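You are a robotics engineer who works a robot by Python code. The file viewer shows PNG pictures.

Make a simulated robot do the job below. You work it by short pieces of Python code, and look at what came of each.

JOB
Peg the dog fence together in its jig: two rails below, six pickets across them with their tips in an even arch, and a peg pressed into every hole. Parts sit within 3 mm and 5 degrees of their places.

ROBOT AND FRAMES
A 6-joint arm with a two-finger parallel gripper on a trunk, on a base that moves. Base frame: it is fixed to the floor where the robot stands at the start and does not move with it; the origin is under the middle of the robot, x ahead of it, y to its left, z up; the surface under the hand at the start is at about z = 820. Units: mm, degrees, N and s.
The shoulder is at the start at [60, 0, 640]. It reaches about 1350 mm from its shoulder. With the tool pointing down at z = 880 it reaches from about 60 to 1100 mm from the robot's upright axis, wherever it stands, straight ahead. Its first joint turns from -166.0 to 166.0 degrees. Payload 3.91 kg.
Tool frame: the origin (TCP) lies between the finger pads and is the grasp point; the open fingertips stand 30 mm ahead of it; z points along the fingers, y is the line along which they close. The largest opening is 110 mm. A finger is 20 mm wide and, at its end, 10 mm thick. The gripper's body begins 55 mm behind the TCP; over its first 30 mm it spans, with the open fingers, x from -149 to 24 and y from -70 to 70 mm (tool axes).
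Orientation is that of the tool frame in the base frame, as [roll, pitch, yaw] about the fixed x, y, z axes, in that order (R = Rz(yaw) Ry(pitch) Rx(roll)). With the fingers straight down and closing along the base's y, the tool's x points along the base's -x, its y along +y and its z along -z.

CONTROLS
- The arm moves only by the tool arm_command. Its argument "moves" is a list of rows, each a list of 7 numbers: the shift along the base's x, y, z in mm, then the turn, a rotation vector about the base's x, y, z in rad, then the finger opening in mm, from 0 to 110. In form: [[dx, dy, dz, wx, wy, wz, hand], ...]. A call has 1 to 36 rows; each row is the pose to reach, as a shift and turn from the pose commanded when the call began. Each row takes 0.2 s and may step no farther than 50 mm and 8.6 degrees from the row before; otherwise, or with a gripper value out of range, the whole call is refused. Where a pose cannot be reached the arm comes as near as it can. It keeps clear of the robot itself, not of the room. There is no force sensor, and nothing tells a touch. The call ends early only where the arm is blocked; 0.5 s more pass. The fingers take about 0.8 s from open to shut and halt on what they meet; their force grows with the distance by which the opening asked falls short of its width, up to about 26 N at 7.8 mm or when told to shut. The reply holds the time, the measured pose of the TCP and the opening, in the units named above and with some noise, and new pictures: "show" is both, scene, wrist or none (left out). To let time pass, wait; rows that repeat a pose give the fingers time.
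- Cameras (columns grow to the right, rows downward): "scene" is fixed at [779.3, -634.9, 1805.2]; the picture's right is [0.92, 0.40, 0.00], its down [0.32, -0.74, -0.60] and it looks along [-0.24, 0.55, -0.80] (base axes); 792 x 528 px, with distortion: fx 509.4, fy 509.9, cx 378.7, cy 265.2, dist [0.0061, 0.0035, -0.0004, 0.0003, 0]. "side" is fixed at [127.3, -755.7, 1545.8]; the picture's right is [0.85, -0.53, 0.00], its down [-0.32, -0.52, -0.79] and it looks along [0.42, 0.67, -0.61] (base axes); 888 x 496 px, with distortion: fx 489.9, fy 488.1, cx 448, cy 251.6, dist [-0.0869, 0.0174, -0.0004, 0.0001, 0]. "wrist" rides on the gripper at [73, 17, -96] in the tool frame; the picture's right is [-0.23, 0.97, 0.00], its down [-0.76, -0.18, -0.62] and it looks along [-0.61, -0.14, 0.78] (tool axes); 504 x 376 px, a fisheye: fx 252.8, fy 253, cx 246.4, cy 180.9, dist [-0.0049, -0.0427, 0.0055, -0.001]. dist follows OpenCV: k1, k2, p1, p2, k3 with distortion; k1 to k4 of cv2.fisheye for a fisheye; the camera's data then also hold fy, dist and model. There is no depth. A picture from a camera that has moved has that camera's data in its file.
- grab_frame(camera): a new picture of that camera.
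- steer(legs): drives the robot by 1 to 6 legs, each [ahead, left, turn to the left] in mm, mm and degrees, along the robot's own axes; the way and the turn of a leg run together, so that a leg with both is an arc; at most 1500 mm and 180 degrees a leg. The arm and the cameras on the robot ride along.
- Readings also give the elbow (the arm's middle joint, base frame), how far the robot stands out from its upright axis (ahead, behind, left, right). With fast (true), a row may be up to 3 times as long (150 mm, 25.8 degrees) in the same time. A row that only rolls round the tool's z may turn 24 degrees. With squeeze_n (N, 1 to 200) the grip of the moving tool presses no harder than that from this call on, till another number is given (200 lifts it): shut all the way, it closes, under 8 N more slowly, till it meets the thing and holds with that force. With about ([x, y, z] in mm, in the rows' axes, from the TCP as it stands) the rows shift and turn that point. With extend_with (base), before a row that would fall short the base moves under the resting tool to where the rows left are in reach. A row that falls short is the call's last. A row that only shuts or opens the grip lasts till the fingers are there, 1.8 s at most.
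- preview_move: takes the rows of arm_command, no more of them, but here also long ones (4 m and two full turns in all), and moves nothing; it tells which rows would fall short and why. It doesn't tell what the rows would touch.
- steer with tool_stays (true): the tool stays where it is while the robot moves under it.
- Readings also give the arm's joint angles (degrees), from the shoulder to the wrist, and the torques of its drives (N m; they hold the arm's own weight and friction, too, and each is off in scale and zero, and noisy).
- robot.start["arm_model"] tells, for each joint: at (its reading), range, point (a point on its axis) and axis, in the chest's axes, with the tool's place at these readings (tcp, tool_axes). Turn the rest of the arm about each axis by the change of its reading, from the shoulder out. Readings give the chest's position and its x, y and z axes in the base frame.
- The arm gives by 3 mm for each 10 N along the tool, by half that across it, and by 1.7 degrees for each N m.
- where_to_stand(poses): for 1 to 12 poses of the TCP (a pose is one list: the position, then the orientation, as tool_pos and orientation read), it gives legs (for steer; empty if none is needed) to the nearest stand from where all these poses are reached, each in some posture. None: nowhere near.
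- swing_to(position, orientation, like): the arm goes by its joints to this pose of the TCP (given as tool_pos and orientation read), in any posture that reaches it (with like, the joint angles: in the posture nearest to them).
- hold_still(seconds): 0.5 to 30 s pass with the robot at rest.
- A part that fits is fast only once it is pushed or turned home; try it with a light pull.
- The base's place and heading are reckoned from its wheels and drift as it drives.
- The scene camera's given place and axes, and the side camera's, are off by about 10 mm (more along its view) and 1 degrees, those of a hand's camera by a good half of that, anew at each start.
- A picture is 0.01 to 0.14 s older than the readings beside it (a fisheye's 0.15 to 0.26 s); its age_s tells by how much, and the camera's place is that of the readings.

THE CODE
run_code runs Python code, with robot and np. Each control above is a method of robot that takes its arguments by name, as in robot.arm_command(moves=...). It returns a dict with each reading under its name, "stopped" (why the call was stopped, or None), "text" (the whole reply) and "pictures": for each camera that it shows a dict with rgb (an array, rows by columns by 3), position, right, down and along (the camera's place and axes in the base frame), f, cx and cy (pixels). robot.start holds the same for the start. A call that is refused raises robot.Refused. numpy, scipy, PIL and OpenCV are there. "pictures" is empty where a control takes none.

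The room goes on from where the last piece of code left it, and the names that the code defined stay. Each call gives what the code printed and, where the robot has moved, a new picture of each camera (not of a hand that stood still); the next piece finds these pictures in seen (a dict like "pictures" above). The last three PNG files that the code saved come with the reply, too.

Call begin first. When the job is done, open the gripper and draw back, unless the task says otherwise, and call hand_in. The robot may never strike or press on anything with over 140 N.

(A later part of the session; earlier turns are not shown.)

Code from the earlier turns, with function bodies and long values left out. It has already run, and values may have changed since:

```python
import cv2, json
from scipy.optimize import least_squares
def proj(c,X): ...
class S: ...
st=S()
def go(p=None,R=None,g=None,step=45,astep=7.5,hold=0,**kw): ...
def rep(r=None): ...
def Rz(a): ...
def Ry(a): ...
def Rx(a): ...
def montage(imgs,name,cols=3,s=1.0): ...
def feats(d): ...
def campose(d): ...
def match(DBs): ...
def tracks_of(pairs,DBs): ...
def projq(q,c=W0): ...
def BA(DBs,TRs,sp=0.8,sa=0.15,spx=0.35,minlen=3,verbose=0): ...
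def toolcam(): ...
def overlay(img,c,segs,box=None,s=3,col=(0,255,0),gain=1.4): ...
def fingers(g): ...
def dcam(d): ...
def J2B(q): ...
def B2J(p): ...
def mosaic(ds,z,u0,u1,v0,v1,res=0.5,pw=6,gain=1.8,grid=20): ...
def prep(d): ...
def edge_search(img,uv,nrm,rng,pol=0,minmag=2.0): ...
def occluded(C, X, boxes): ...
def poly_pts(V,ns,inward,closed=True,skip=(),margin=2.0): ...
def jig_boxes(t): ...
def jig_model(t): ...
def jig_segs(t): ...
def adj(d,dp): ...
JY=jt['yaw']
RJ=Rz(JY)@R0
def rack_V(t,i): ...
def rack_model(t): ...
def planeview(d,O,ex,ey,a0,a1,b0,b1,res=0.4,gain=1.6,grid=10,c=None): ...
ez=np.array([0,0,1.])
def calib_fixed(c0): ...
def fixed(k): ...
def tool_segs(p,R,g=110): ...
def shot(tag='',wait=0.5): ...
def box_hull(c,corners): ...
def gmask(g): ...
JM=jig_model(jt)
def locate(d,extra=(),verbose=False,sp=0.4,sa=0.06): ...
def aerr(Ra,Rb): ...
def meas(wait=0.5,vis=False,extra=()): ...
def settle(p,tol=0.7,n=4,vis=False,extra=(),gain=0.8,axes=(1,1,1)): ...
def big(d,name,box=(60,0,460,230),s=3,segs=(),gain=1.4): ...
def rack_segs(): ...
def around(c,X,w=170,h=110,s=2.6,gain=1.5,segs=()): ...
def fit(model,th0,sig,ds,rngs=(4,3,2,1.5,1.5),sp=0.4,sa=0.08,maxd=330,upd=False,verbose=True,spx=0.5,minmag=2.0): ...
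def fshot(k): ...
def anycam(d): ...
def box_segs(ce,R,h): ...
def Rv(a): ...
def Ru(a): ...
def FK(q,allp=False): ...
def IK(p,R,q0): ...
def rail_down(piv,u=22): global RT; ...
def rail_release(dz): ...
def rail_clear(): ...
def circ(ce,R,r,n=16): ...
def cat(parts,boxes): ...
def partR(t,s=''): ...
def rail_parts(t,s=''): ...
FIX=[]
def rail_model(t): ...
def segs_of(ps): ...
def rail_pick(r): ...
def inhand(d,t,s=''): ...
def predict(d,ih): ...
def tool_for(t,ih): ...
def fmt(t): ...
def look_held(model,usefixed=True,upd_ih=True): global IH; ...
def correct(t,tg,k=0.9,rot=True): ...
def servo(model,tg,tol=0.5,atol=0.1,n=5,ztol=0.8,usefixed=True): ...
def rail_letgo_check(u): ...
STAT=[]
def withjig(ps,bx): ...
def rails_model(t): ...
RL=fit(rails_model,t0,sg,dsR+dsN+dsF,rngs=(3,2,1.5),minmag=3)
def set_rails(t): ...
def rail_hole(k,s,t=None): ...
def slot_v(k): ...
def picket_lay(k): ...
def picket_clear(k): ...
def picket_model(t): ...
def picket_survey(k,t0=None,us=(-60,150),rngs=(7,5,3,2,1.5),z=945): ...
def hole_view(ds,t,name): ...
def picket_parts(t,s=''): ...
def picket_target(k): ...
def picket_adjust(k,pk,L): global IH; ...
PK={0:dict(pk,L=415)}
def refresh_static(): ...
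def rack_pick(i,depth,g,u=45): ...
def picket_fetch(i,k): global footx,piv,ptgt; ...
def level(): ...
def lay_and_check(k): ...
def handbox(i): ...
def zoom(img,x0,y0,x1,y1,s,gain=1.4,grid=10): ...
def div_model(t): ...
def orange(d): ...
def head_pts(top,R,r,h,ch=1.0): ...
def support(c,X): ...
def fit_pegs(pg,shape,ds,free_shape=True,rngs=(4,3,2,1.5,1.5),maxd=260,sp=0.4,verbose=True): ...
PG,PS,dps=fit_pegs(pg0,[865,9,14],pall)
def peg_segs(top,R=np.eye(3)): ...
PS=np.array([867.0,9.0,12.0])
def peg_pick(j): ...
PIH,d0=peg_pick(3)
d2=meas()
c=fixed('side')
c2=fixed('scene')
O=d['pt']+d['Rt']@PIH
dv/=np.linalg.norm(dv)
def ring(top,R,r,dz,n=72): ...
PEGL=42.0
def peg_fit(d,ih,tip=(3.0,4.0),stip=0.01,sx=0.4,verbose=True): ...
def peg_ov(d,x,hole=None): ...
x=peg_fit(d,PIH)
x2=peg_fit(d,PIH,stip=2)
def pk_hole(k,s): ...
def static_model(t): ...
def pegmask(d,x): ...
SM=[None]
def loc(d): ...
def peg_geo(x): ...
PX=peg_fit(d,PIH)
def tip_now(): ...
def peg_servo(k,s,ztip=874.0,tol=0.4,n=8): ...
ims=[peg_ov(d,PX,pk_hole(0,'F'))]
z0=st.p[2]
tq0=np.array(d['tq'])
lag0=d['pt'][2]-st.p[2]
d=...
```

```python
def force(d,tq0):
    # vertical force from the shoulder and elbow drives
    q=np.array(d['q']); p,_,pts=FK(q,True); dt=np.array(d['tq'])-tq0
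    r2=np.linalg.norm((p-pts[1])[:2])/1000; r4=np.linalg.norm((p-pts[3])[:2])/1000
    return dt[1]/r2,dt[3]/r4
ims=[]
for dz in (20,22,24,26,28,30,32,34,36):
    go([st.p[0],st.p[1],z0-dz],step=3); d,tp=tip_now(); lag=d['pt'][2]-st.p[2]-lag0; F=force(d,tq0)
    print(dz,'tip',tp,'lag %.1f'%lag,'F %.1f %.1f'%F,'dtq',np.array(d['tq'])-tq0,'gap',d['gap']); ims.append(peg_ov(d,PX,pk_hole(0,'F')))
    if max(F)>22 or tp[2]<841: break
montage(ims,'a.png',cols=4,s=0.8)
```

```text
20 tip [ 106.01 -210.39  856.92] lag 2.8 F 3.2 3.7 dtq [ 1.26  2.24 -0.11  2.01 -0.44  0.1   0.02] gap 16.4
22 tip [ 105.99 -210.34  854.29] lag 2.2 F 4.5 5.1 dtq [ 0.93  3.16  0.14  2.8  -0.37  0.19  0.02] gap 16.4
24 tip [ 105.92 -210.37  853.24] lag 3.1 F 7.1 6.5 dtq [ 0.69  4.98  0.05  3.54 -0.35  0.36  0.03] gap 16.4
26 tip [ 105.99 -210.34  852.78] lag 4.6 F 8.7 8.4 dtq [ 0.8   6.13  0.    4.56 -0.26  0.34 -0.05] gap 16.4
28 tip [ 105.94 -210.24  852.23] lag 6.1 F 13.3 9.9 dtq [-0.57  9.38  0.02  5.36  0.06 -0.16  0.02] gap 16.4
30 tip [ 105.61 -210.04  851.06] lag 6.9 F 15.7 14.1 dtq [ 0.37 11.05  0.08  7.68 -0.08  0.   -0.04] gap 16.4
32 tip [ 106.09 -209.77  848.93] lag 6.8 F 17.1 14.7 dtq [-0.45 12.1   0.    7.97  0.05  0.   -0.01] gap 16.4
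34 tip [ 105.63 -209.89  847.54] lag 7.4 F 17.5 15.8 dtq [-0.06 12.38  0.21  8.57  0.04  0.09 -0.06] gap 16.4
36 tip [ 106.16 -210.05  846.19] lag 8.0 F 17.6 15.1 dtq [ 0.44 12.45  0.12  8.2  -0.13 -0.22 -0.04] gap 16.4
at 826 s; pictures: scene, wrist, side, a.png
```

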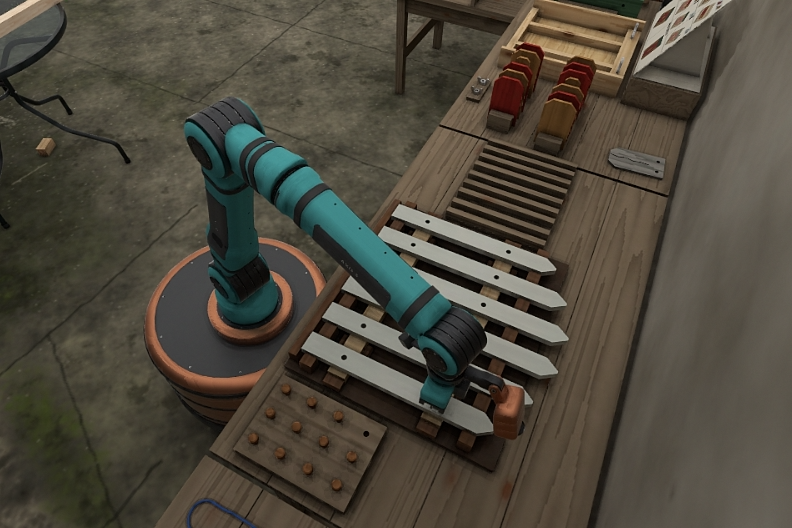

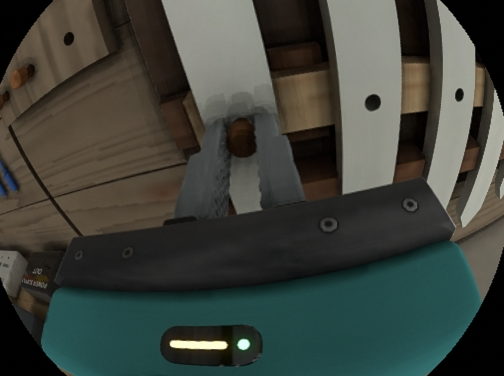

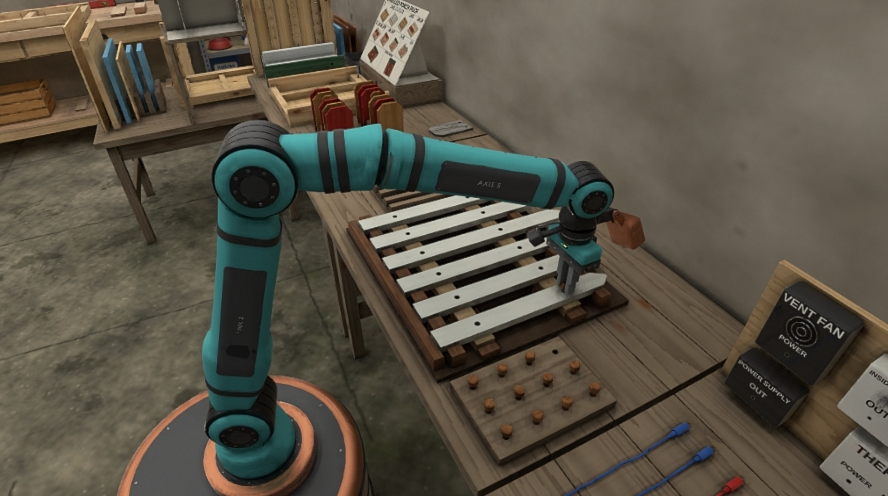

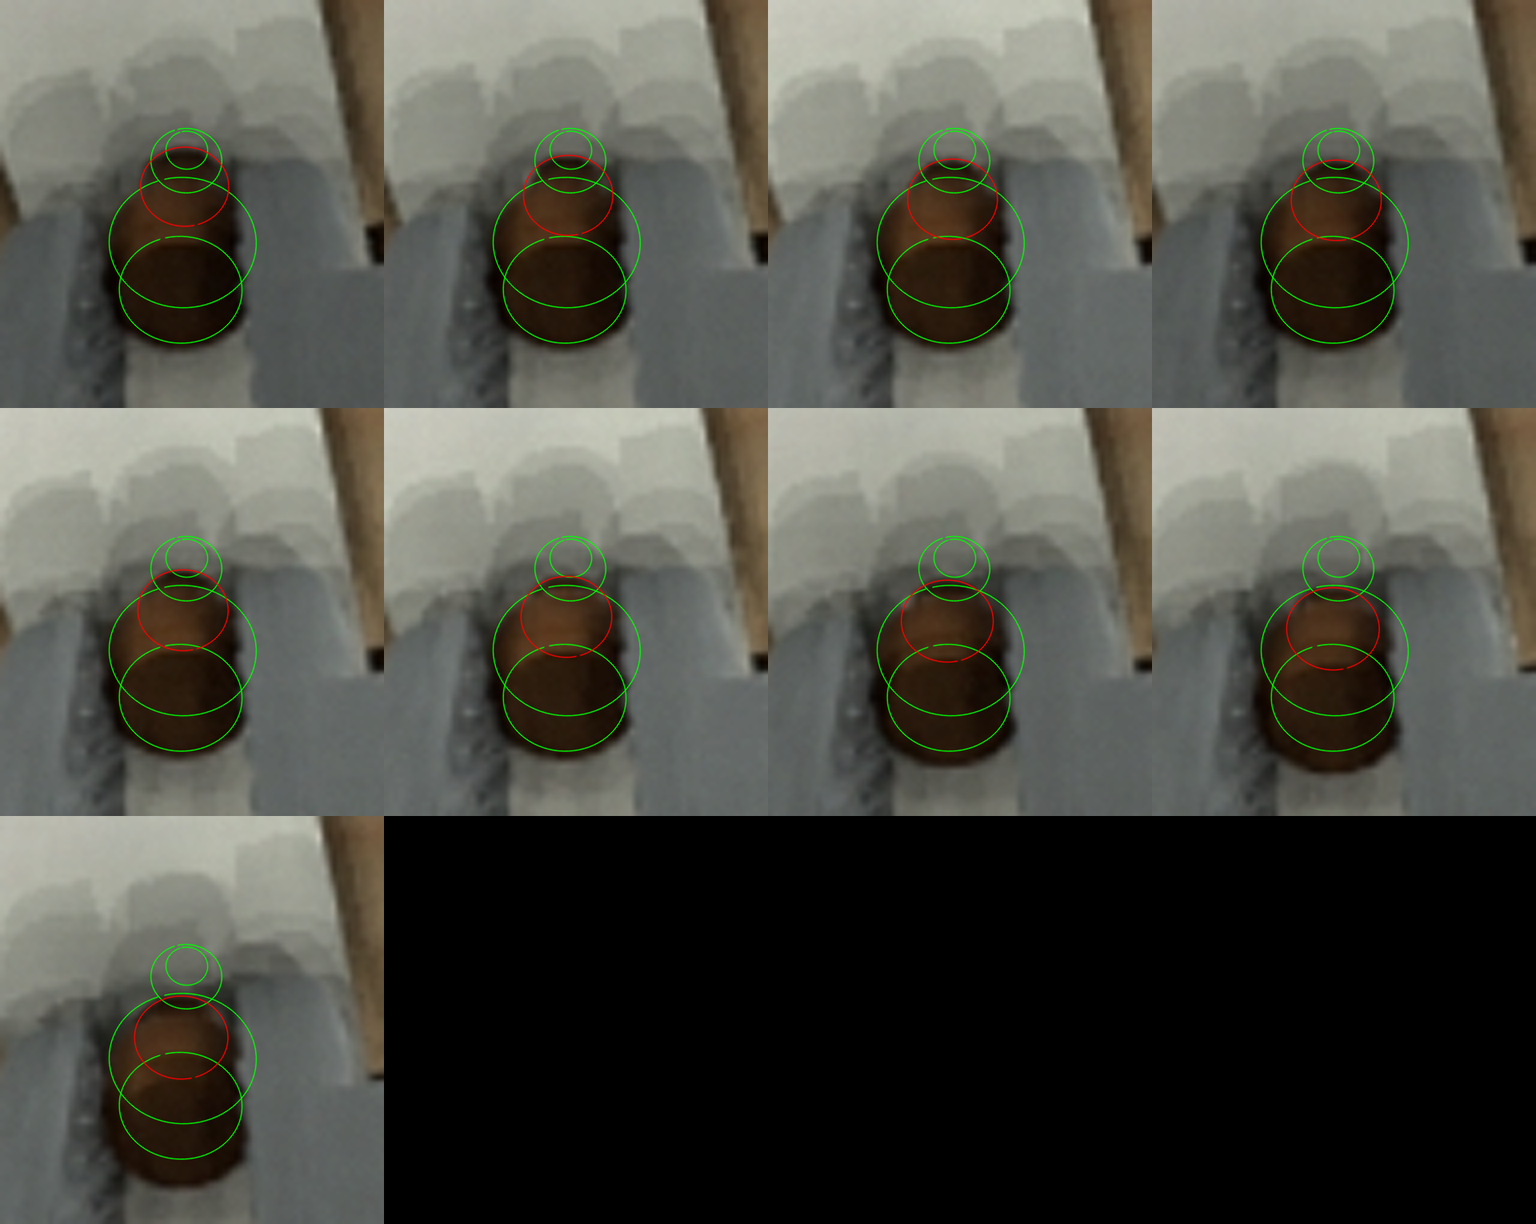

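```python
go(st.p+[0,0,7],step=3); d=meas(); print(force(d,tq0),d['pt'][2]-st.p[2])
go(g=22,hold=1); go(g=34,hold=1); go(st.p+[0,0,30],step=8)
def peg_state(k,s,ds,z0,r=9):
    h=rail_hole(k,s)
    p,sh,_=fit_pegs([h[:2]],[z0,9,12],ds,rngs=(6,4,3,2,1.5),sp=0.1,verbose=False); return np.r_[p[0],sh]
ds=[]
for du,dv,z in ((0,0,935),(-60,0,930),(50,-30,935)):
    go(J2B([105+du,-210+dv,z]),g=60); ds.append(loc(shot('pg')))
print(peg_state(0,'F',ds,893))
ims=[]
for d in ds:
    O=J2B([*rail_hole(0,'F')[:2],0]); dv=O-dcam(d)['position']; dv[2]=0; dv/=np.linalg.norm(dv)
    ims.append(planeview(d,O,np.cross(dv,ez),ez,-25,25,855,915,res=0.12,gain=1.5,grid=5))
cc=fixed('side'); dv=O-cc['position']; dv[2]=0; dv/=np.linalg.norm(dv); ims.append(planeview(None,O,np.cross(dv,ez),ez,-25,25,855,915,res=0.12,gain=1.5,grid=5,c=cc))
montage(ims,'a.png',cols=4)
```

```text
(np.float64(-1.6450050146863608), np.float64(-0.202865797775672)) 2.7552256335686707
[ 105.94 -210.63  891.86    8.7     9.41]
at 835 s; pictures: scene, wrist, side, a.png
```

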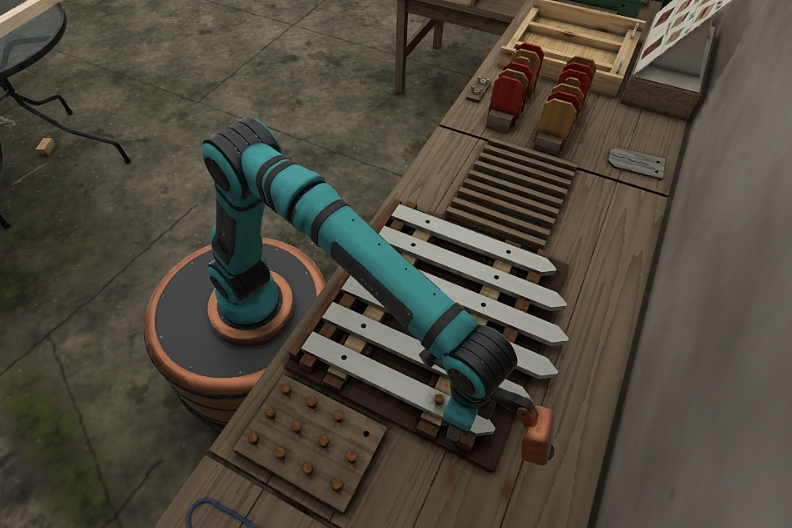

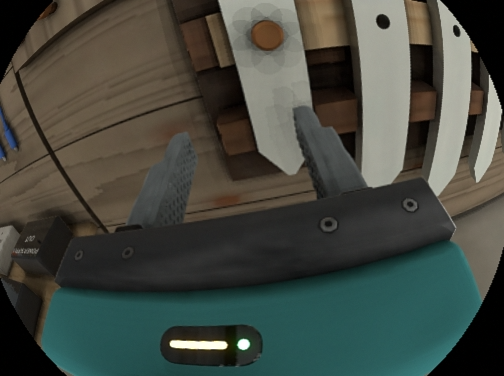

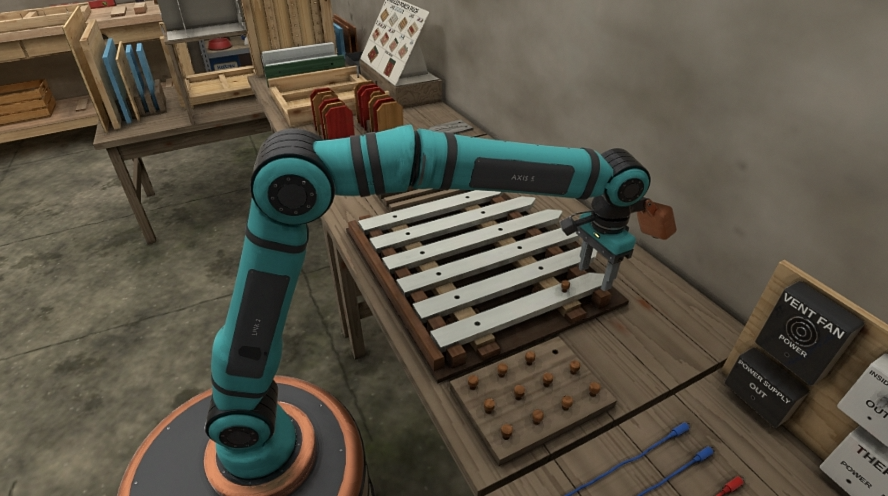

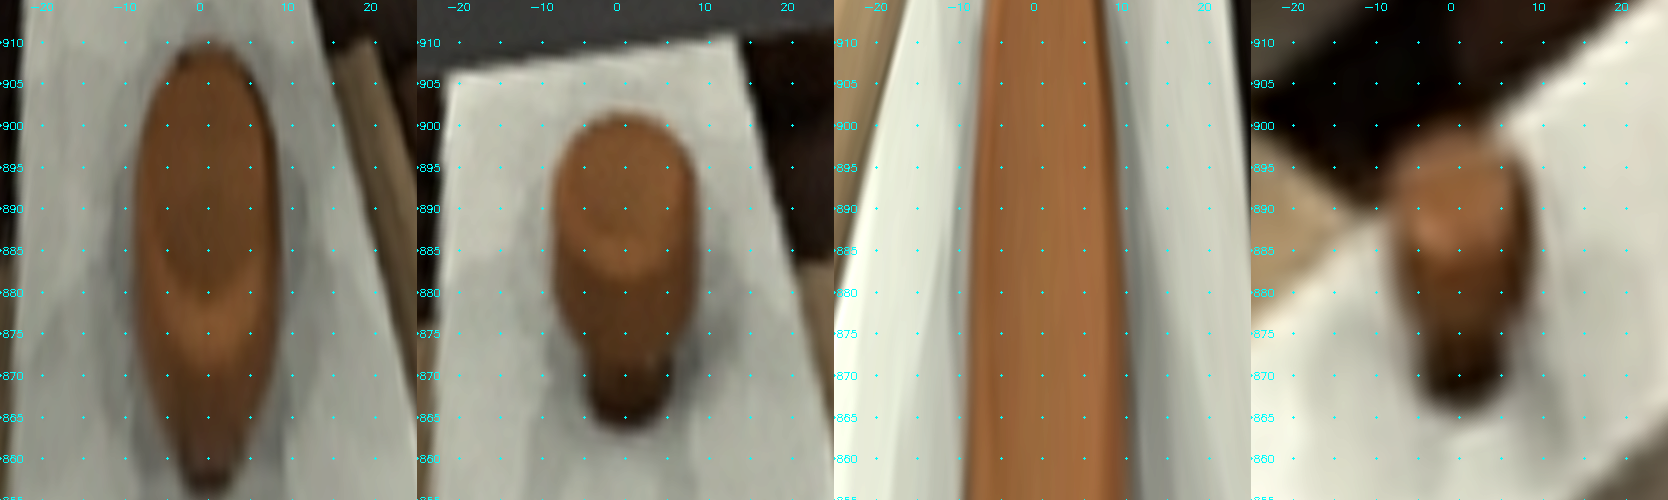

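```python
def press_prep(k,s,ztop=893):
    h=(rail_hole(k,s)+pk_hole(k,s))/2; pg=J2B([h[0],h[1],ztop+30+5])
    go(np.r_[st.p[:2],max(st.p[2],940)],g=0); go(pg+[0,0,10],RJ,g=0,hold=1); go(pg,step=6); d=settle(pg,tol=0.8,n=3)
    return d
d=press_prep(0,'F'); tq0=np.array(d['tq']); z0=st.p[2]; lag0=d['pt'][2]-z0; log=[]
for dz in range(4,40,2):
    go([st.p[0],st.p[1],z0-dz],step=3); d=meas(); F=force(d,tq0); J=B2J(d['pt'])
    print(dz,'tips',J-[0,0,30],'lag %.1f'%(J[2]-st.p[2]-lag0),'F %.1f %.1f'%F,'gap',d['gap'],'ang',aerr(d['Rt'],RJ))
    if max(F)>48: break
big(d,'a.png',box=(150,60,350,220),s=4)
```

```text
4 tips [ 106.91 -210.34  894.54] lag 0.5 F 0.2 0.0 gap 0.1 ang [-0.13 -0.08 -0.01]
6 tips [ 105.32 -211.28  892.94] lag 0.9 F 1.2 0.3 gap 0.1 ang [-0.11 -0.05  0.02]
8 tips [ 104.92 -211.34  892.82] lag 2.8 F 7.0 5.0 gap 0.1 ang [-0.1  -0.13  0.02]
10 tips [ 104.45 -211.54  892.6 ] lag 4.5 F 12.2 8.8 gap 0.1 ang [-0.03 -0.2   0.02]
12 tips [ 104.61 -211.84  893.02] lag 7.0 F 16.5 14.6 gap 0.1 ang [-0.02 -0.31 -0.01]
14 tips [ 103.82 -211.48  890.34] lag 6.3 F 14.3 13.6 gap 0.1 ang [-0.17 -0.31  0.04]
16 tips [ 103.81 -211.51  888.33] lag 6.3 F 14.3 13.9 gap 0.1 ang [-0.16 -0.39  0.08]
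18 tips [ 103.91 -210.81  886.49] lag 6.4 F 14.5 13.8 gap 0.1 ang [-0.14 -0.29 -0.02]
20 tips [ 104.08 -211.79  883.56] lag 5.5 F 13.3 13.3 gap 0.1 ang [-0.03 -0.21 -0.01]
22 tips [ 104.02 -211.67  882.03] lag 6.0 F 15.4 14.2 gap 0.1 ang [-0.11 -0.32 -0.02]
24 tips [ 104.1 -211.7  882. ] lag 7.9 F 20.0 15.5 gap 0.1 ang [-0.08 -0.36 -0.03]
26 tips [ 104.04 -211.65  881.94] lag 9.9 F 23.9 21.8 gap 0.1 ang [-0.14 -0.46 -0.03]
28 tips [ 104.13 -210.89  882.32] lag 12.2 F 29.1 26.0 gap 0.1 ang [-0.22 -0.45 -0.03]
30 tips [ 104.11 -210.82  882.25] lag 14.2 F 33.9 30.5 gap 0.1 ang [-0.24 -0.47 -0.03]
32 tips [ 104.21 -210.89  882.24] lag 16.2 F 37.1 31.3 gap 0.1 ang [-0.14 -0.39 -0.03]
34 tips [ 104.19 -210.83  882.17] lag 18.1 F 40.6 37.2 gap 0.1 ang [-0.3  -0.53  0.02]
36 tips [ 104.06 -211.21  882.25] lag 20.2 F 49.4 42.7 gap 0.1 ang [-0.43 -0.51  0.  ]
at 857 s; pictures: scene, wrist, side, a.png
```

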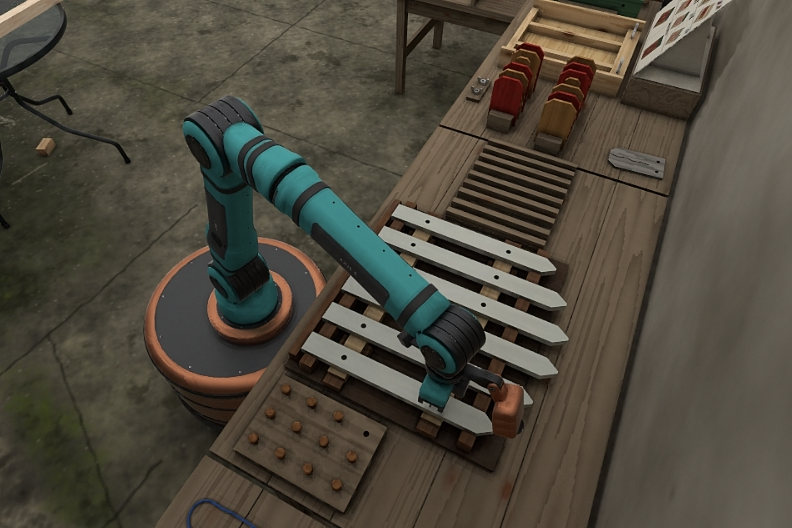

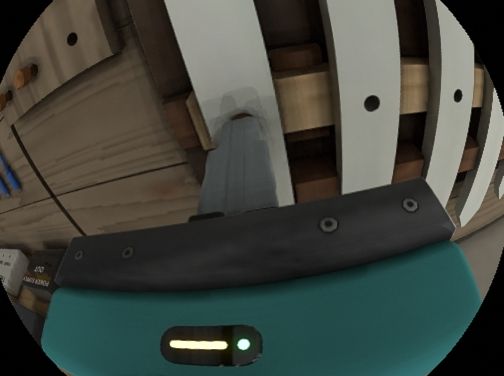

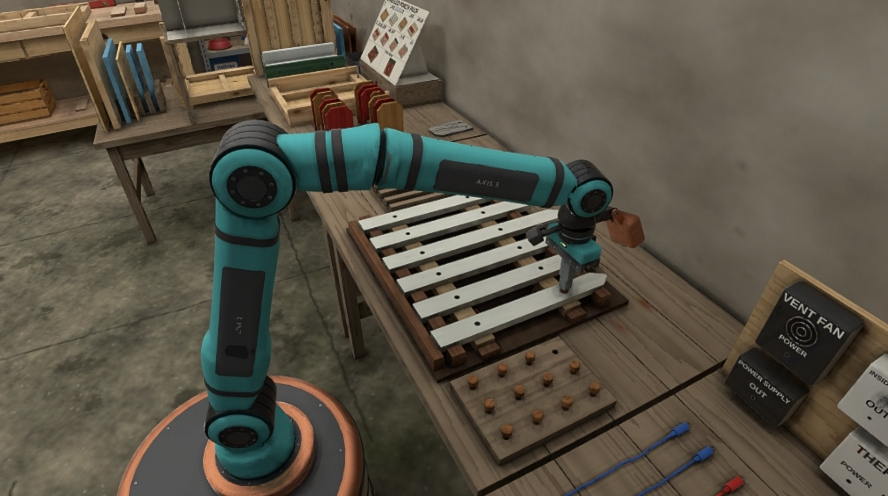

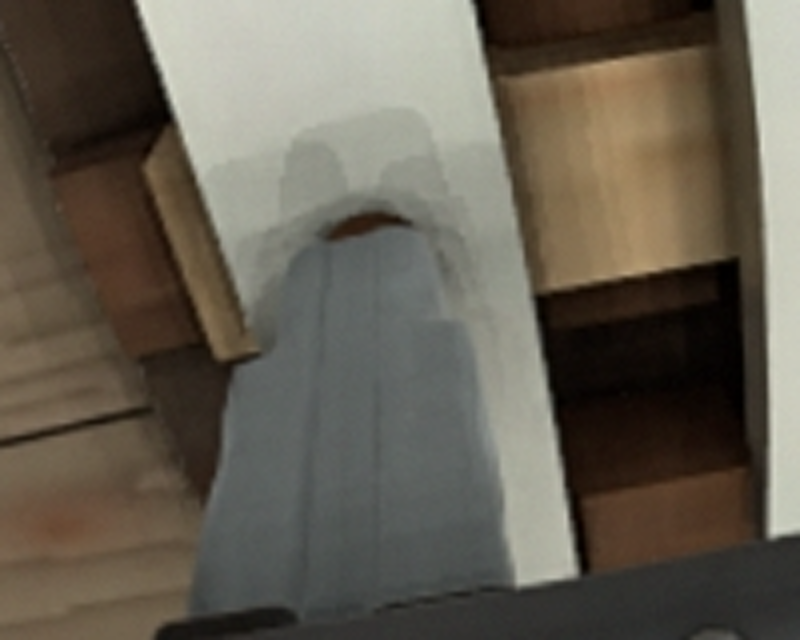

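```python
go(st.p+[0,0,24],step=4); go(st.p+[0,0,25],step=12)
PEGS={(0,'F'):882.3}
def pegboxes(): return [(J2B([*rail_hole(k,s)[:2],z-6]),Rz(JY),np.array([11,11,7.])) for (k,s),z in PEGS.items()]
def refresh_static():
    set_rails(RL)
    for k,t in PK.items():
        a,b=picket_parts(t)
        a=[a[0]]+[a[1+i] for i,s in enumerate('NF') if (k,s) not in PEGS]
        STAT.extend(a); FIX.extend(b)
    FIX.extend(pegboxes()); SM[0]=None
def all_model(t):
    ps=[];bx=[]
    for s in 'NF':
        a,b=rail_parts(t,s); ps+=a; bx+=b
    for k in range(6):
        a,b=picket_parts({**t,'L%d'%k:PK[k]['L']},str(k)); ps+=[a[0]]+[a[1+i] for i,s in enumerate('NF') if (k,s) not in PEGS]; bx+=b
    return cat(ps+[(JM[0],JM[1],JM[2],1)],bx+JM[4]+pegboxes())
def resurvey(ds,ks,update=True):
    t0=dict(RL); sg={'*':0.002,'uN':.5,'vN':.5,'wN':.1,'uF':.5,'vF':.5,'wF':.1}
    for k in range(6):
        for a in 'uvzw': t0[a+str(k)]=PK[k][a]
        if k in ks: sg.update({f'u{k}':1,f'v{k}':1,f'w{k}':0.3})
    t=fit(all_model,t0,sg,ds,rngs=(3,2,1.5),minmag=3,upd=True,maxd=260)
    if update:
        for k in ks: PK[k].update({a:t[a+str(k)] for a in 'uvw'})
        for a in RL: RL[a]=t[a]
        refresh_static()
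    return t
print(fmt(RL)); print(fmt(PK[0]))
ds=[]
for u,v,z in ((150,-227,945),(45,-210,930),(-60,-227,945)):
    go(J2B([u,v,z]),g=70); ds.append(shot('pg'))
t=resurvey(ds,[0],update=False); print(peg_state(0,'F',ds[:2],882.5))
def peg_side(k,s,d,name=None):
    O=J2B([*rail_hole(k,s)[:2],0]); ims=[]
    for cc in (dcam(d),fixed('side')):
        dv=O-cc['position']; dv[2]=0; dv/=np.linalg.norm(dv); ims.append(planeview(None,O,np.cross(dv,ez),ez,-25,25,855,905,res=0.12,gain=1.5,grid=5,c=cc))
    return ims
montage(peg_side(0,'F',ds[1]),'a.png',cols=2)
```

```text
uN=-104.96 vN=-0.54 zN=854.79 wN=0.01 uF=104.83 vF=-0.48 zF=854.75 wF=0.11 W=40.31 hr=5.28 hp=84.06
u=0.55 v=-210.55 z=870.59 w=-0.03 L=415.00
n 669 med 0.11 uN=-104.92(0.29) vN=-0.69(0.23) wN=0.02(0.08) uF=104.91(0.25) vF=-0.75(0.19) wF=0.10(0.08) u0=0.67(0.21) v0=-210.56(0.10) w0=-0.02(0.05)
[ 105.23 -210.6   881.28    8.74    7.82]
at 864 s; pictures: scene, wrist, side, a.png
```

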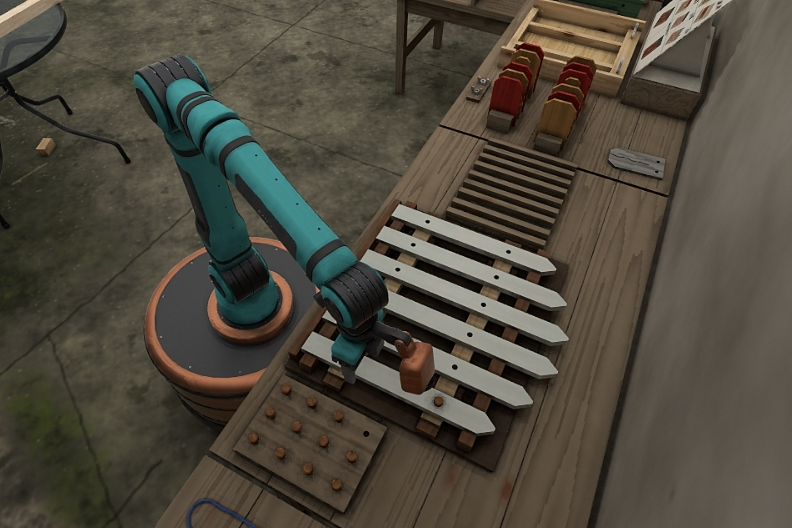

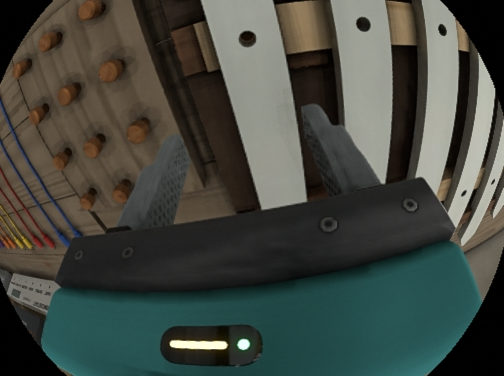

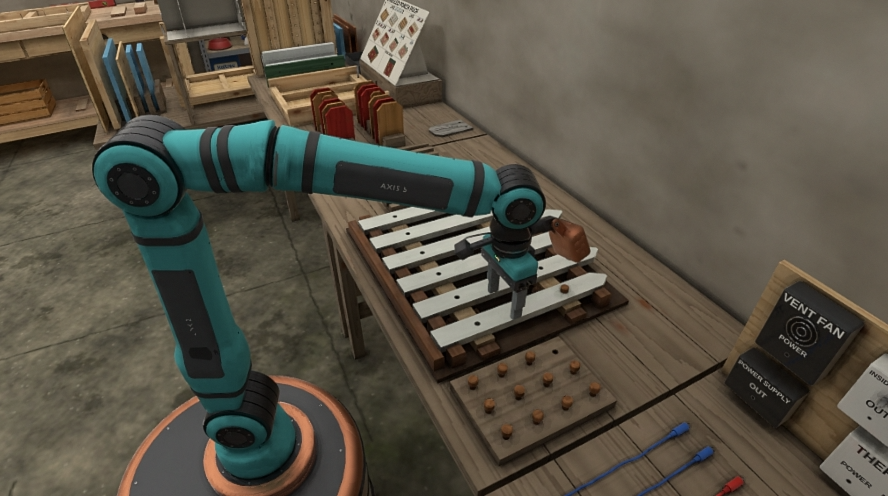

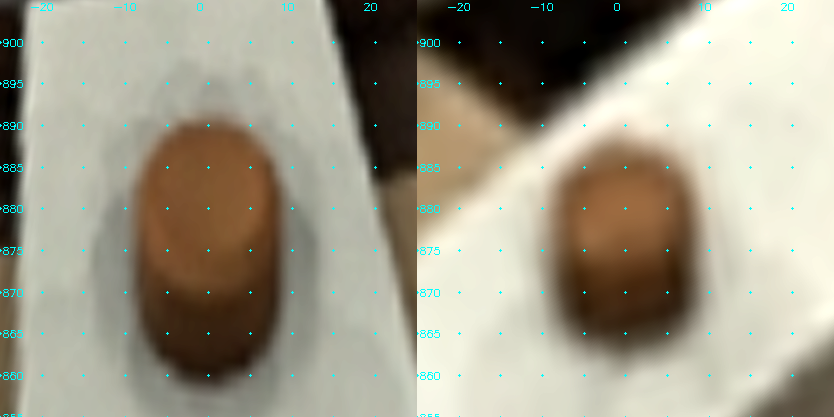

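```python
refresh_static()
def peg_insert(j,k,s):
    global PX
    ih,_=peg_pick(j); h=pk_hole(k,s)
    go(J2B([h[0]+(45 if s=='N' else -45),h[1],952]),step=40); d=meas()
    PX=peg_fit(d,ih); ims=[peg_ov(d,PX)]
    tipt=peg_geo(PX)[2]; assert abs(PX[3])<4 and abs(PX[4])<3 and np.abs(tipt[:2]).max()<3, 'peg crooked'
    go(J2B([h[0],h[1],880])-RJ@tipt,step=20)
    peg_servo(k,s,ztip=878,tol=0.9,n=3); d,tp=peg_servo(k,s,tol=0.4,n=10); ims.append(peg_ov(d,PX,h))
    tq0=np.array(d['tq']); z0=st.p[2]; lag0=d['pt'][2]-z0; zt0=tp[2]
    for zc in (867.5,861,856,852,849):
        go([st.p[0],st.p[1],z0-(zt0-zc)],step=3); d,tp=tip_now(); F=np.mean(force(d,tq0)); lag=d['pt'][2]-st.p[2]-lag0
        print('  tip',tp-[h[0],h[1],0],'F %.1f'%F)
        if zc>865 and (F>4.5 or lag>2.8): 
            go(st.p+[0,0,10],step=4); montage(ims+[peg_ov(d,PX,h)],'a.png'); raise RuntimeError('tip did not enter')
        if F>10: break
    ims.append(peg_ov(d,PX,h)); montage(ims,'a.png',s=0.7)
    assert tp[2]<858,'not deep enough'
    go(st.p+[0,0,max(0,lag-0.5)],step=3); go(g=22,hold=1); go(g=32,hold=1); go(st.p+[0,0,22],step=7)
    return tp[2]+PEGL
def peg_press(k,s,ztop):
    h=(rail_hole(k,s)+pk_hole(k,s))/2; pg=J2B([h[0]+0.6,h[1],ztop+30+7])
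    if st.p[2]<pg[2]: go([st.p[0],st.p[1],pg[2]])
    go(g=0,hold=1); go(pg,RJ,step=6); d=settle(pg,tol=1.0,n=3)
    tq0=np.array(d['tq']); z0=st.p[2]; lag0=d['pt'][2]-z0; log=[]
    for zc in (ztop-3,886,880,875,871,868,866,864):
        go([st.p[0],st.p[1],zc+30-lag0],step=2); d=meas(); F=np.mean(force(d,tq0)); z=d['pt'][2]-30; log.append((round(float(z),1),round(float(F),1)))
        if F>29: break
    print('  press',log)
    go(st.p+[0,0,z-zc+5],step=4); go(st.p+[0,0,28],step=14)
    assert z<883.2,'not home'
    PEGS[(k,s)]=z; refresh_static()
def do_peg(j,k,s):
    print('peg',j,'->',k,s); peg_press(k,s,peg_insert(j,k,s))
do_peg(2,0,'N')
```

```text
peg 2 -> 0 N
gap 16.7 off [0.4  0.13 0.3 ]
peg fit [-0.44 -0.17 20.6   0.36 -0.61  3.    4.  ] tip [-0.18  0.28 62.59] n 26 rms 0.23
servo 1 err [0.43 0.62 0.34]
servo 2 err [ 0.21 -0.39 -0.23]
  tip [ -0.    -0.71 866.55] F -0.4
  tip [ -0.06  -0.48 860.65] F 2.3
  tip [  0.02  -0.38 856.84] F 4.3
  tip [  0.78  -0.44 853.27] F 4.3
  tip [  0.14  -0.43 852.06] F 9.3
  press [(894.1, 10.1), (892.0, 18.0), (886.2, 13.2), (881.9, 17.8), (881.4, 27.9), (881.3, 34.9)]
at 908 s; pictures: scene, wrist, side, a.png
```

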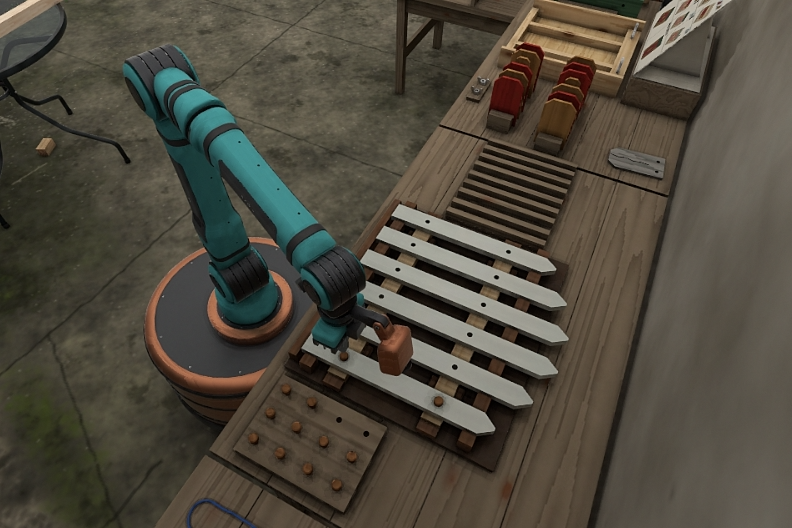

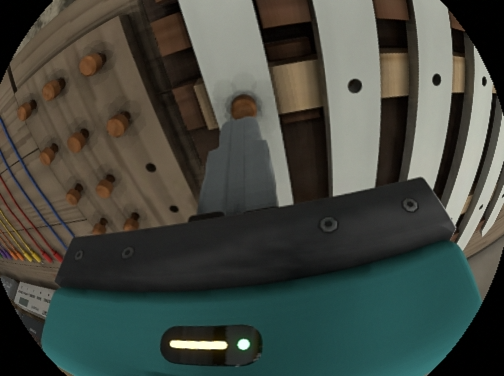

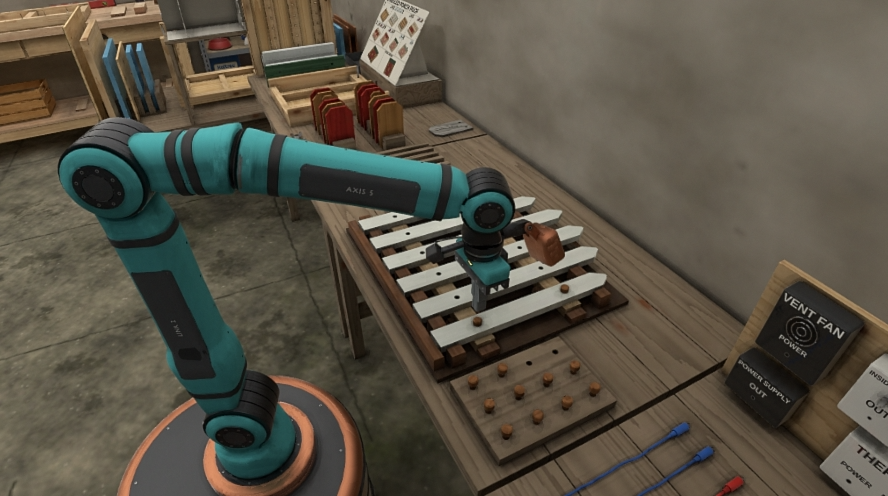

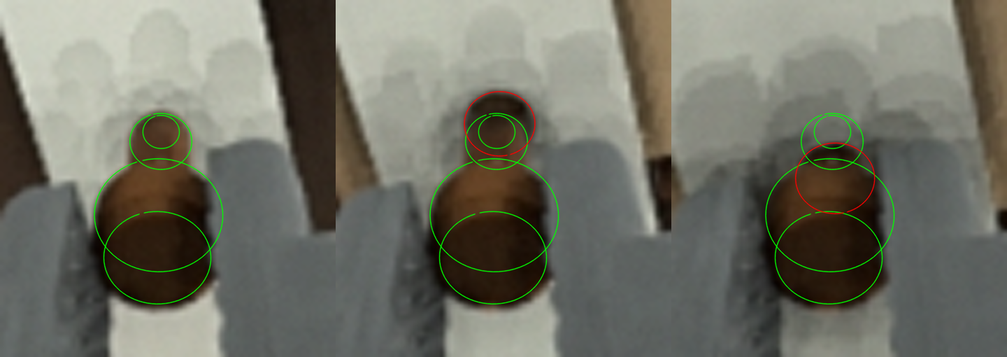

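```python
import inspect
_pick=peg_pick
def peg_pick(j):
    r=_pick(j); go(st.p+[0,0,14]); return r
def peg_insert(j,k,s):
    global PX
    ih,_=peg_pick(j); h=pk_hole(k,s)
    go(J2B([h[0]+(45 if s=='N' else -45),h[1],966]),step=40); d=meas()
    PX=peg_fit(d,ih); ims=[peg_ov(d,PX)]
    tipt=peg_geo(PX)[2]; assert abs(PX[3])<4 and abs(PX[4])<3 and np.abs(tipt[:2]).max()<3, 'peg crooked'
    go(J2B([h[0],h[1],881])-RJ@tipt,step=20)
    peg_servo(k,s,ztip=878,tol=0.9,n=3); d,tp=peg_servo(k,s,tol=0.4,n=10); ims.append(peg_ov(d,PX,h))
    tq0=np.array(d['tq']); z0=st.p[2]; lag0=d['pt'][2]-z0; zt0=tp[2]; log=[]
    for zc in (867.5,861,856,852,849):
        go([st.p[0],st.p[1],z0-(zt0-zc)],step=3); d,tp=tip_now(); F=np.mean(force(d,tq0)); lag=d['pt'][2]-st.p[2]-lag0
        log.append('(%.1f %.1f z%.1f F%.1f)'%(tp[0]-h[0],tp[1]-h[1],tp[2],F))
        if zc>865 and (F>4.5 or lag>2.8): 
            print(log); go(st.p+[0,0,10],step=4); montage(ims+[peg_ov(d,PX,h)],'a.png'); raise RuntimeError('tip did not enter')
        if F>10: break
    print('  ',' '.join(log)); ims.append(peg_ov(d,PX,h)); IMS.extend(ims); montage(IMS,'a.png',cols=6,s=0.55)
    assert tp[2]<858,'not deep enough'
    go(st.p+[0,0,max(0,lag-0.5)],step=3); go(g=22,hold=1); go(g=32,hold=1); go(st.p+[0,0,22],step=7)
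    return tp[2]+PEGL
IMS=[]
go(np.r_[st.p[:2],950]); ds=[]
for u,v in ((-60,-143),(150,-143),(150,193),(-60,193)):
    go(J2B([u,v,945]),g=70); ds.append(shot('pg'))
t=resurvey(ds,[0,1,4,5])
for k in (0,5): print(k,pk_hole(k,'N')-rail_hole(k,'N'),pk_hole(k,'F')-rail_hole(k,'F'))
do_peg(1,5,'N'); do_peg(0,5,'F')
```

```text
n 1285 med 0.12 uN=-104.85(0.13) vN=-0.46(0.21) wN=0.02(0.05) uF=104.92(0.13) vF=-0.67(0.20) wF=0.07(0.05) u0=0.50(0.51) v0=-210.66(0.13) w0=-0.02(0.06) u1=0.46(0.16) v1=-126.59(0.11) w1=-0.06(0.04) u4=-0.03(0.18) v4=125.42(0.12) w4=-0.07(0.05) u5=0.37(0.16) v5=209.42(0.12) w5=-0.07(0.05)
0 [ 0.24 -0.02 15.8 ] [ 0.38  0.12 15.84]
5 [ 0.23 -0.14 15.66] [ 0.75 -0.18 15.7 ]
peg 1 -> 5 N
gap 16.7 off [0.36 0.48 0.24]
peg fit [-0.26 -0.21 20.62  0.74  1.48  3.    4.  ] tip [ 0.29 -1.29 62.6 ] n 26 rms 0.25
servo 1 err [ 0.88 -0.34  0.64]
servo 6 err [ 0.05 -0.18 -0.31]
   (-0.7 0.7 z867.1 F0.2) (-1.0 -0.4 z861.2 F0.2) (-1.1 -0.2 z857.8 F6.0) (-0.9 -0.6 z853.3 F4.6) (-0.9 -0.8 z851.4 F8.5)
  press [(894.8, 7.5), (892.7, 15.8), (884.7, 13.9), (882.6, 18.3), (881.8, 26.4), (881.7, 33.8)]
peg 0 -> 5 F
gap 16.6 off [0.89 0.04 0.67]
peg fit [ 0.18 -0.14 20.99  0.47 -0.08  3.    4.  ] tip [ 0.52 -0.08 62.98] n 26 rms 0.24
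servo 1 err [-0.66  0.08  0.82]
servo 3 err [-0.24 -0.23  0.34]
   (-0.3 -0.7 z867.1 F-0.9) (-0.9 -0.8 z862.5 F2.5) (-0.7 -0.5 z858.3 F5.7) (-0.8 -0.3 z853.4 F4.8) (-0.9 -0.3 z852.0 F7.8)
  press [(894.2, 6.2), (893.0, 15.9), (885.2, 13.9), (882.2, 15.0), (882.1, 24.8), (882.4, 31.8)]
at 1023 s; pictures: scene, wrist, side, a.png
```

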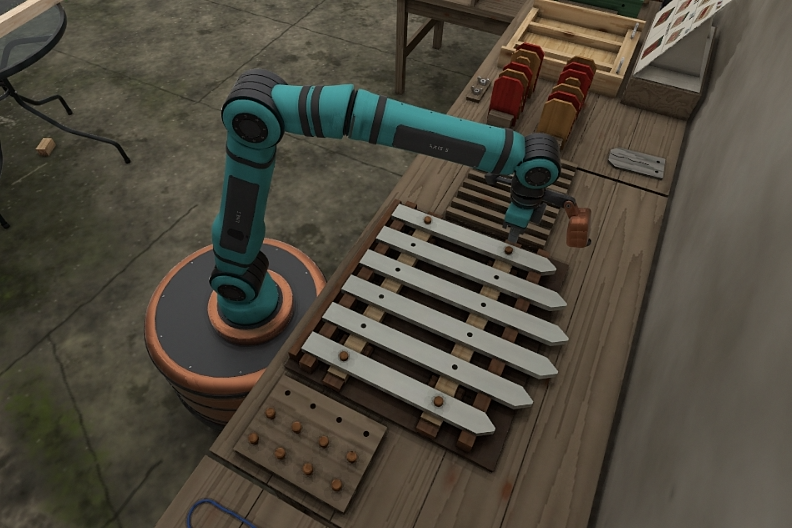

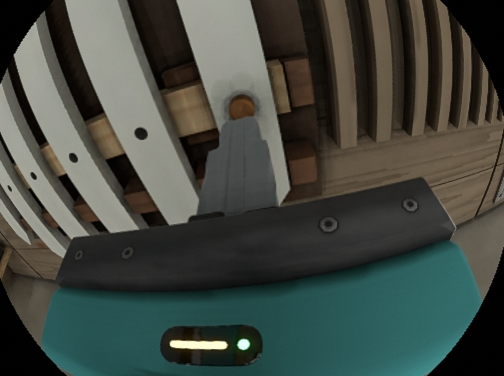

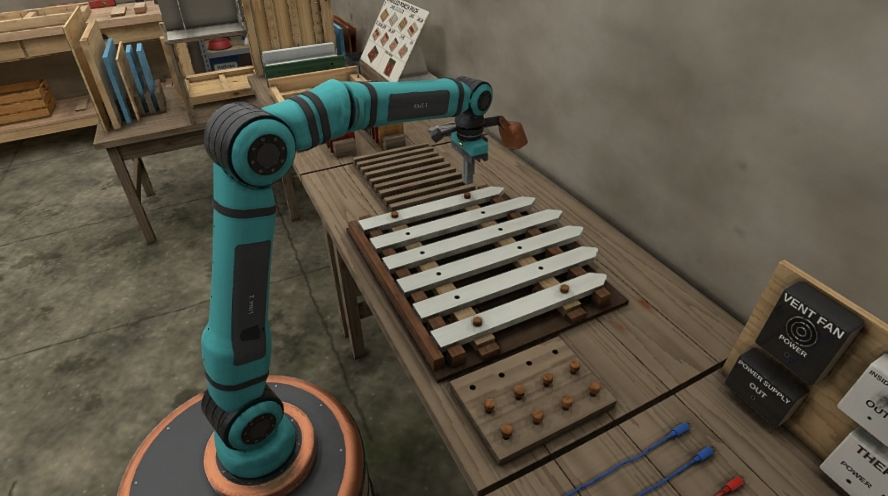

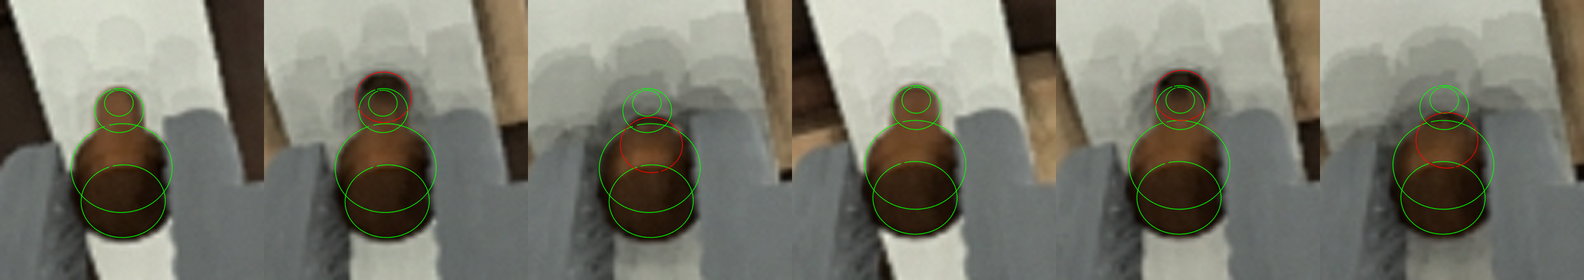

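```python
IMS=[]
go(np.r_[st.p[:2],950]); ds=[]
for u,v in ((150,109),(150,-17),(150,-143),(-60,-143),(-60,-17),(-60,109)):
    go(J2B([u,v,945]),g=70); ds.append(shot('pg'))
t=resurvey(ds,[0,1,2,3,4,5])
for k in range(6): print(k,pk_hole(k,'N')-rail_hole(k,'N'),pk_hole(k,'F')-rail_hole(k,'F'))
do_peg(7,1,'F'); do_peg(6,1,'N'); do_peg(5,4,'F'); do_peg(4,4,'N')
```

```text
n 1999 med 0.11 uN=-104.93(0.12) vN=-0.51(0.25) wN=0.05(0.05) uF=104.91(0.11) vF=-0.58(0.24) wF=0.09(0.05) u0=0.59(0.57) v0=-210.60(0.14) w0=-0.01(0.06) u1=0.48(0.13) v1=-126.57(0.12) w1=-0.04(0.04) u2=0.02(0.12) v2=-42.43(0.12) w2=-0.05(0.04) u3=-0.41(0.12) v3=41.82(0.12) w3=-0.06(0.04) u4=-0.06(0.14) v4=125.88(0.13) w4=-0.07(0.04) u5=0.06(0.70) v5=210.39(0.17) w5=-0.11(0.07)
0 [ 0.27  0.07 15.8 ] [ 0.39  0.11 15.84]
1 [ 0.24  0.09 15.77] [ 0.42  0.02 15.82]
2 [-0.14  0.21 15.82] [ 0.09  0.08 15.87]
3 [-0.49  0.42 15.85] [-0.2   0.26 15.89]
4 [-0.06  0.44 15.79] [ 0.28  0.24 15.84]
5 [ 0.14  0.96 15.66] [ 0.55  0.63 15.7 ]
peg 7 -> 1 F
gap 16.5 off [0.28 0.14 0.62]
peg fit [-0.21 -0.03 21.02  0.1   0.41  3.    4.  ] tip [-0.13 -0.33 63.02] n 26 rms 0.26
servo 2 err [ 0.2   0.27 -0.32]
servo 5 err [-0.05 -0.32  0.88]
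   (0.2 0.2 z866.8 F0.3) (0.2 0.3 z861.1 F2.5) (0.1 0.3 z856.9 F5.0) (0.2 0.3 z853.9 F5.9) (0.1 0.3 z853.0 F10.3)
  press [(895.4, 4.9), (893.2, 15.5), (886.1, 13.2), (881.6, 13.7), (881.6, 24.7), (881.4, 31.9)]
peg 6 -> 1 N
gap 16.4 off [-0.33 -2.21 -0.28]
peg fit [-1.44  0.03 19.88  0.16 -1.06  3.    4.  ] tip [-1.32  0.81 61.87] n 26 rms 0.19
servo 1 err [ 0.24 -0.82  0.52]
servo 5 err [0.31 0.19 0.15]
   (0.2 0.1 z866.6 F-0.4) (0.4 -0.2 z861.1 F1.5) (0.4 -0.2 z858.9 F7.1) (0.9 -0.0 z853.8 F4.4) (1.0 -0.1 z852.9 F9.4)
  press [(895.1, 3.7), (892.9, 13.7), (888.1, 13.5), (882.2, 13.2), (882.2, 23.3), (882.0, 30.3)]
peg 5 -> 4 F
gap 16.4 off [ 0.62 -0.23 -0.48]
peg fit [ 0.4  -0.12 19.88  0.33 -0.57  3.    4.  ] tip [ 0.64  0.3  61.88] n 26 rms 0.21
servo 1 err [0.86 0.58 0.26]
servo 1 err [ 0.29  0.24 -0.38]
   (0.7 1.1 z866.2 F-0.5) (0.3 0.6 z860.9 F1.7) (0.3 0.6 z857.0 F4.7) (0.2 0.6 z853.0 F6.6) (0.2 0.6 z852.2 F11.0)
  press [(895.1, 8.0), (893.1, 16.6), (884.7, 13.5), (881.9, 18.7), (881.6, 27.4), (881.6, 35.0)]
peg 4 -> 4 N
gap 16.7 off [ 2.38 -1.03  0.14]
peg fit [ 0.89  0.01 20.32  0.52 -0.34  3.    4.  ] tip [ 1.27  0.26 62.32] n 26 rms 0.21
servo 1 err [ 0.52 -0.81 -0.04]
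servo 2 err [0.03 0.03 0.24]
   (-0.3 -0.7 z866.8 F-0.1) (0.3 -0.8 z861.1 F1.1) (0.5 -0.7 z858.3 F6.6) (0.3 -0.7 z854.1 F4.4) (0.4 -0.6 z852.3 F8.5)
  press [(894.7, 10.8), (890.1, 14.0), (883.5, 13.9), (881.9, 20.4), (882.5, 28.2), (882.5, 38.1)]
at 1236 s; pictures: scene, wrist, side, a.png
```

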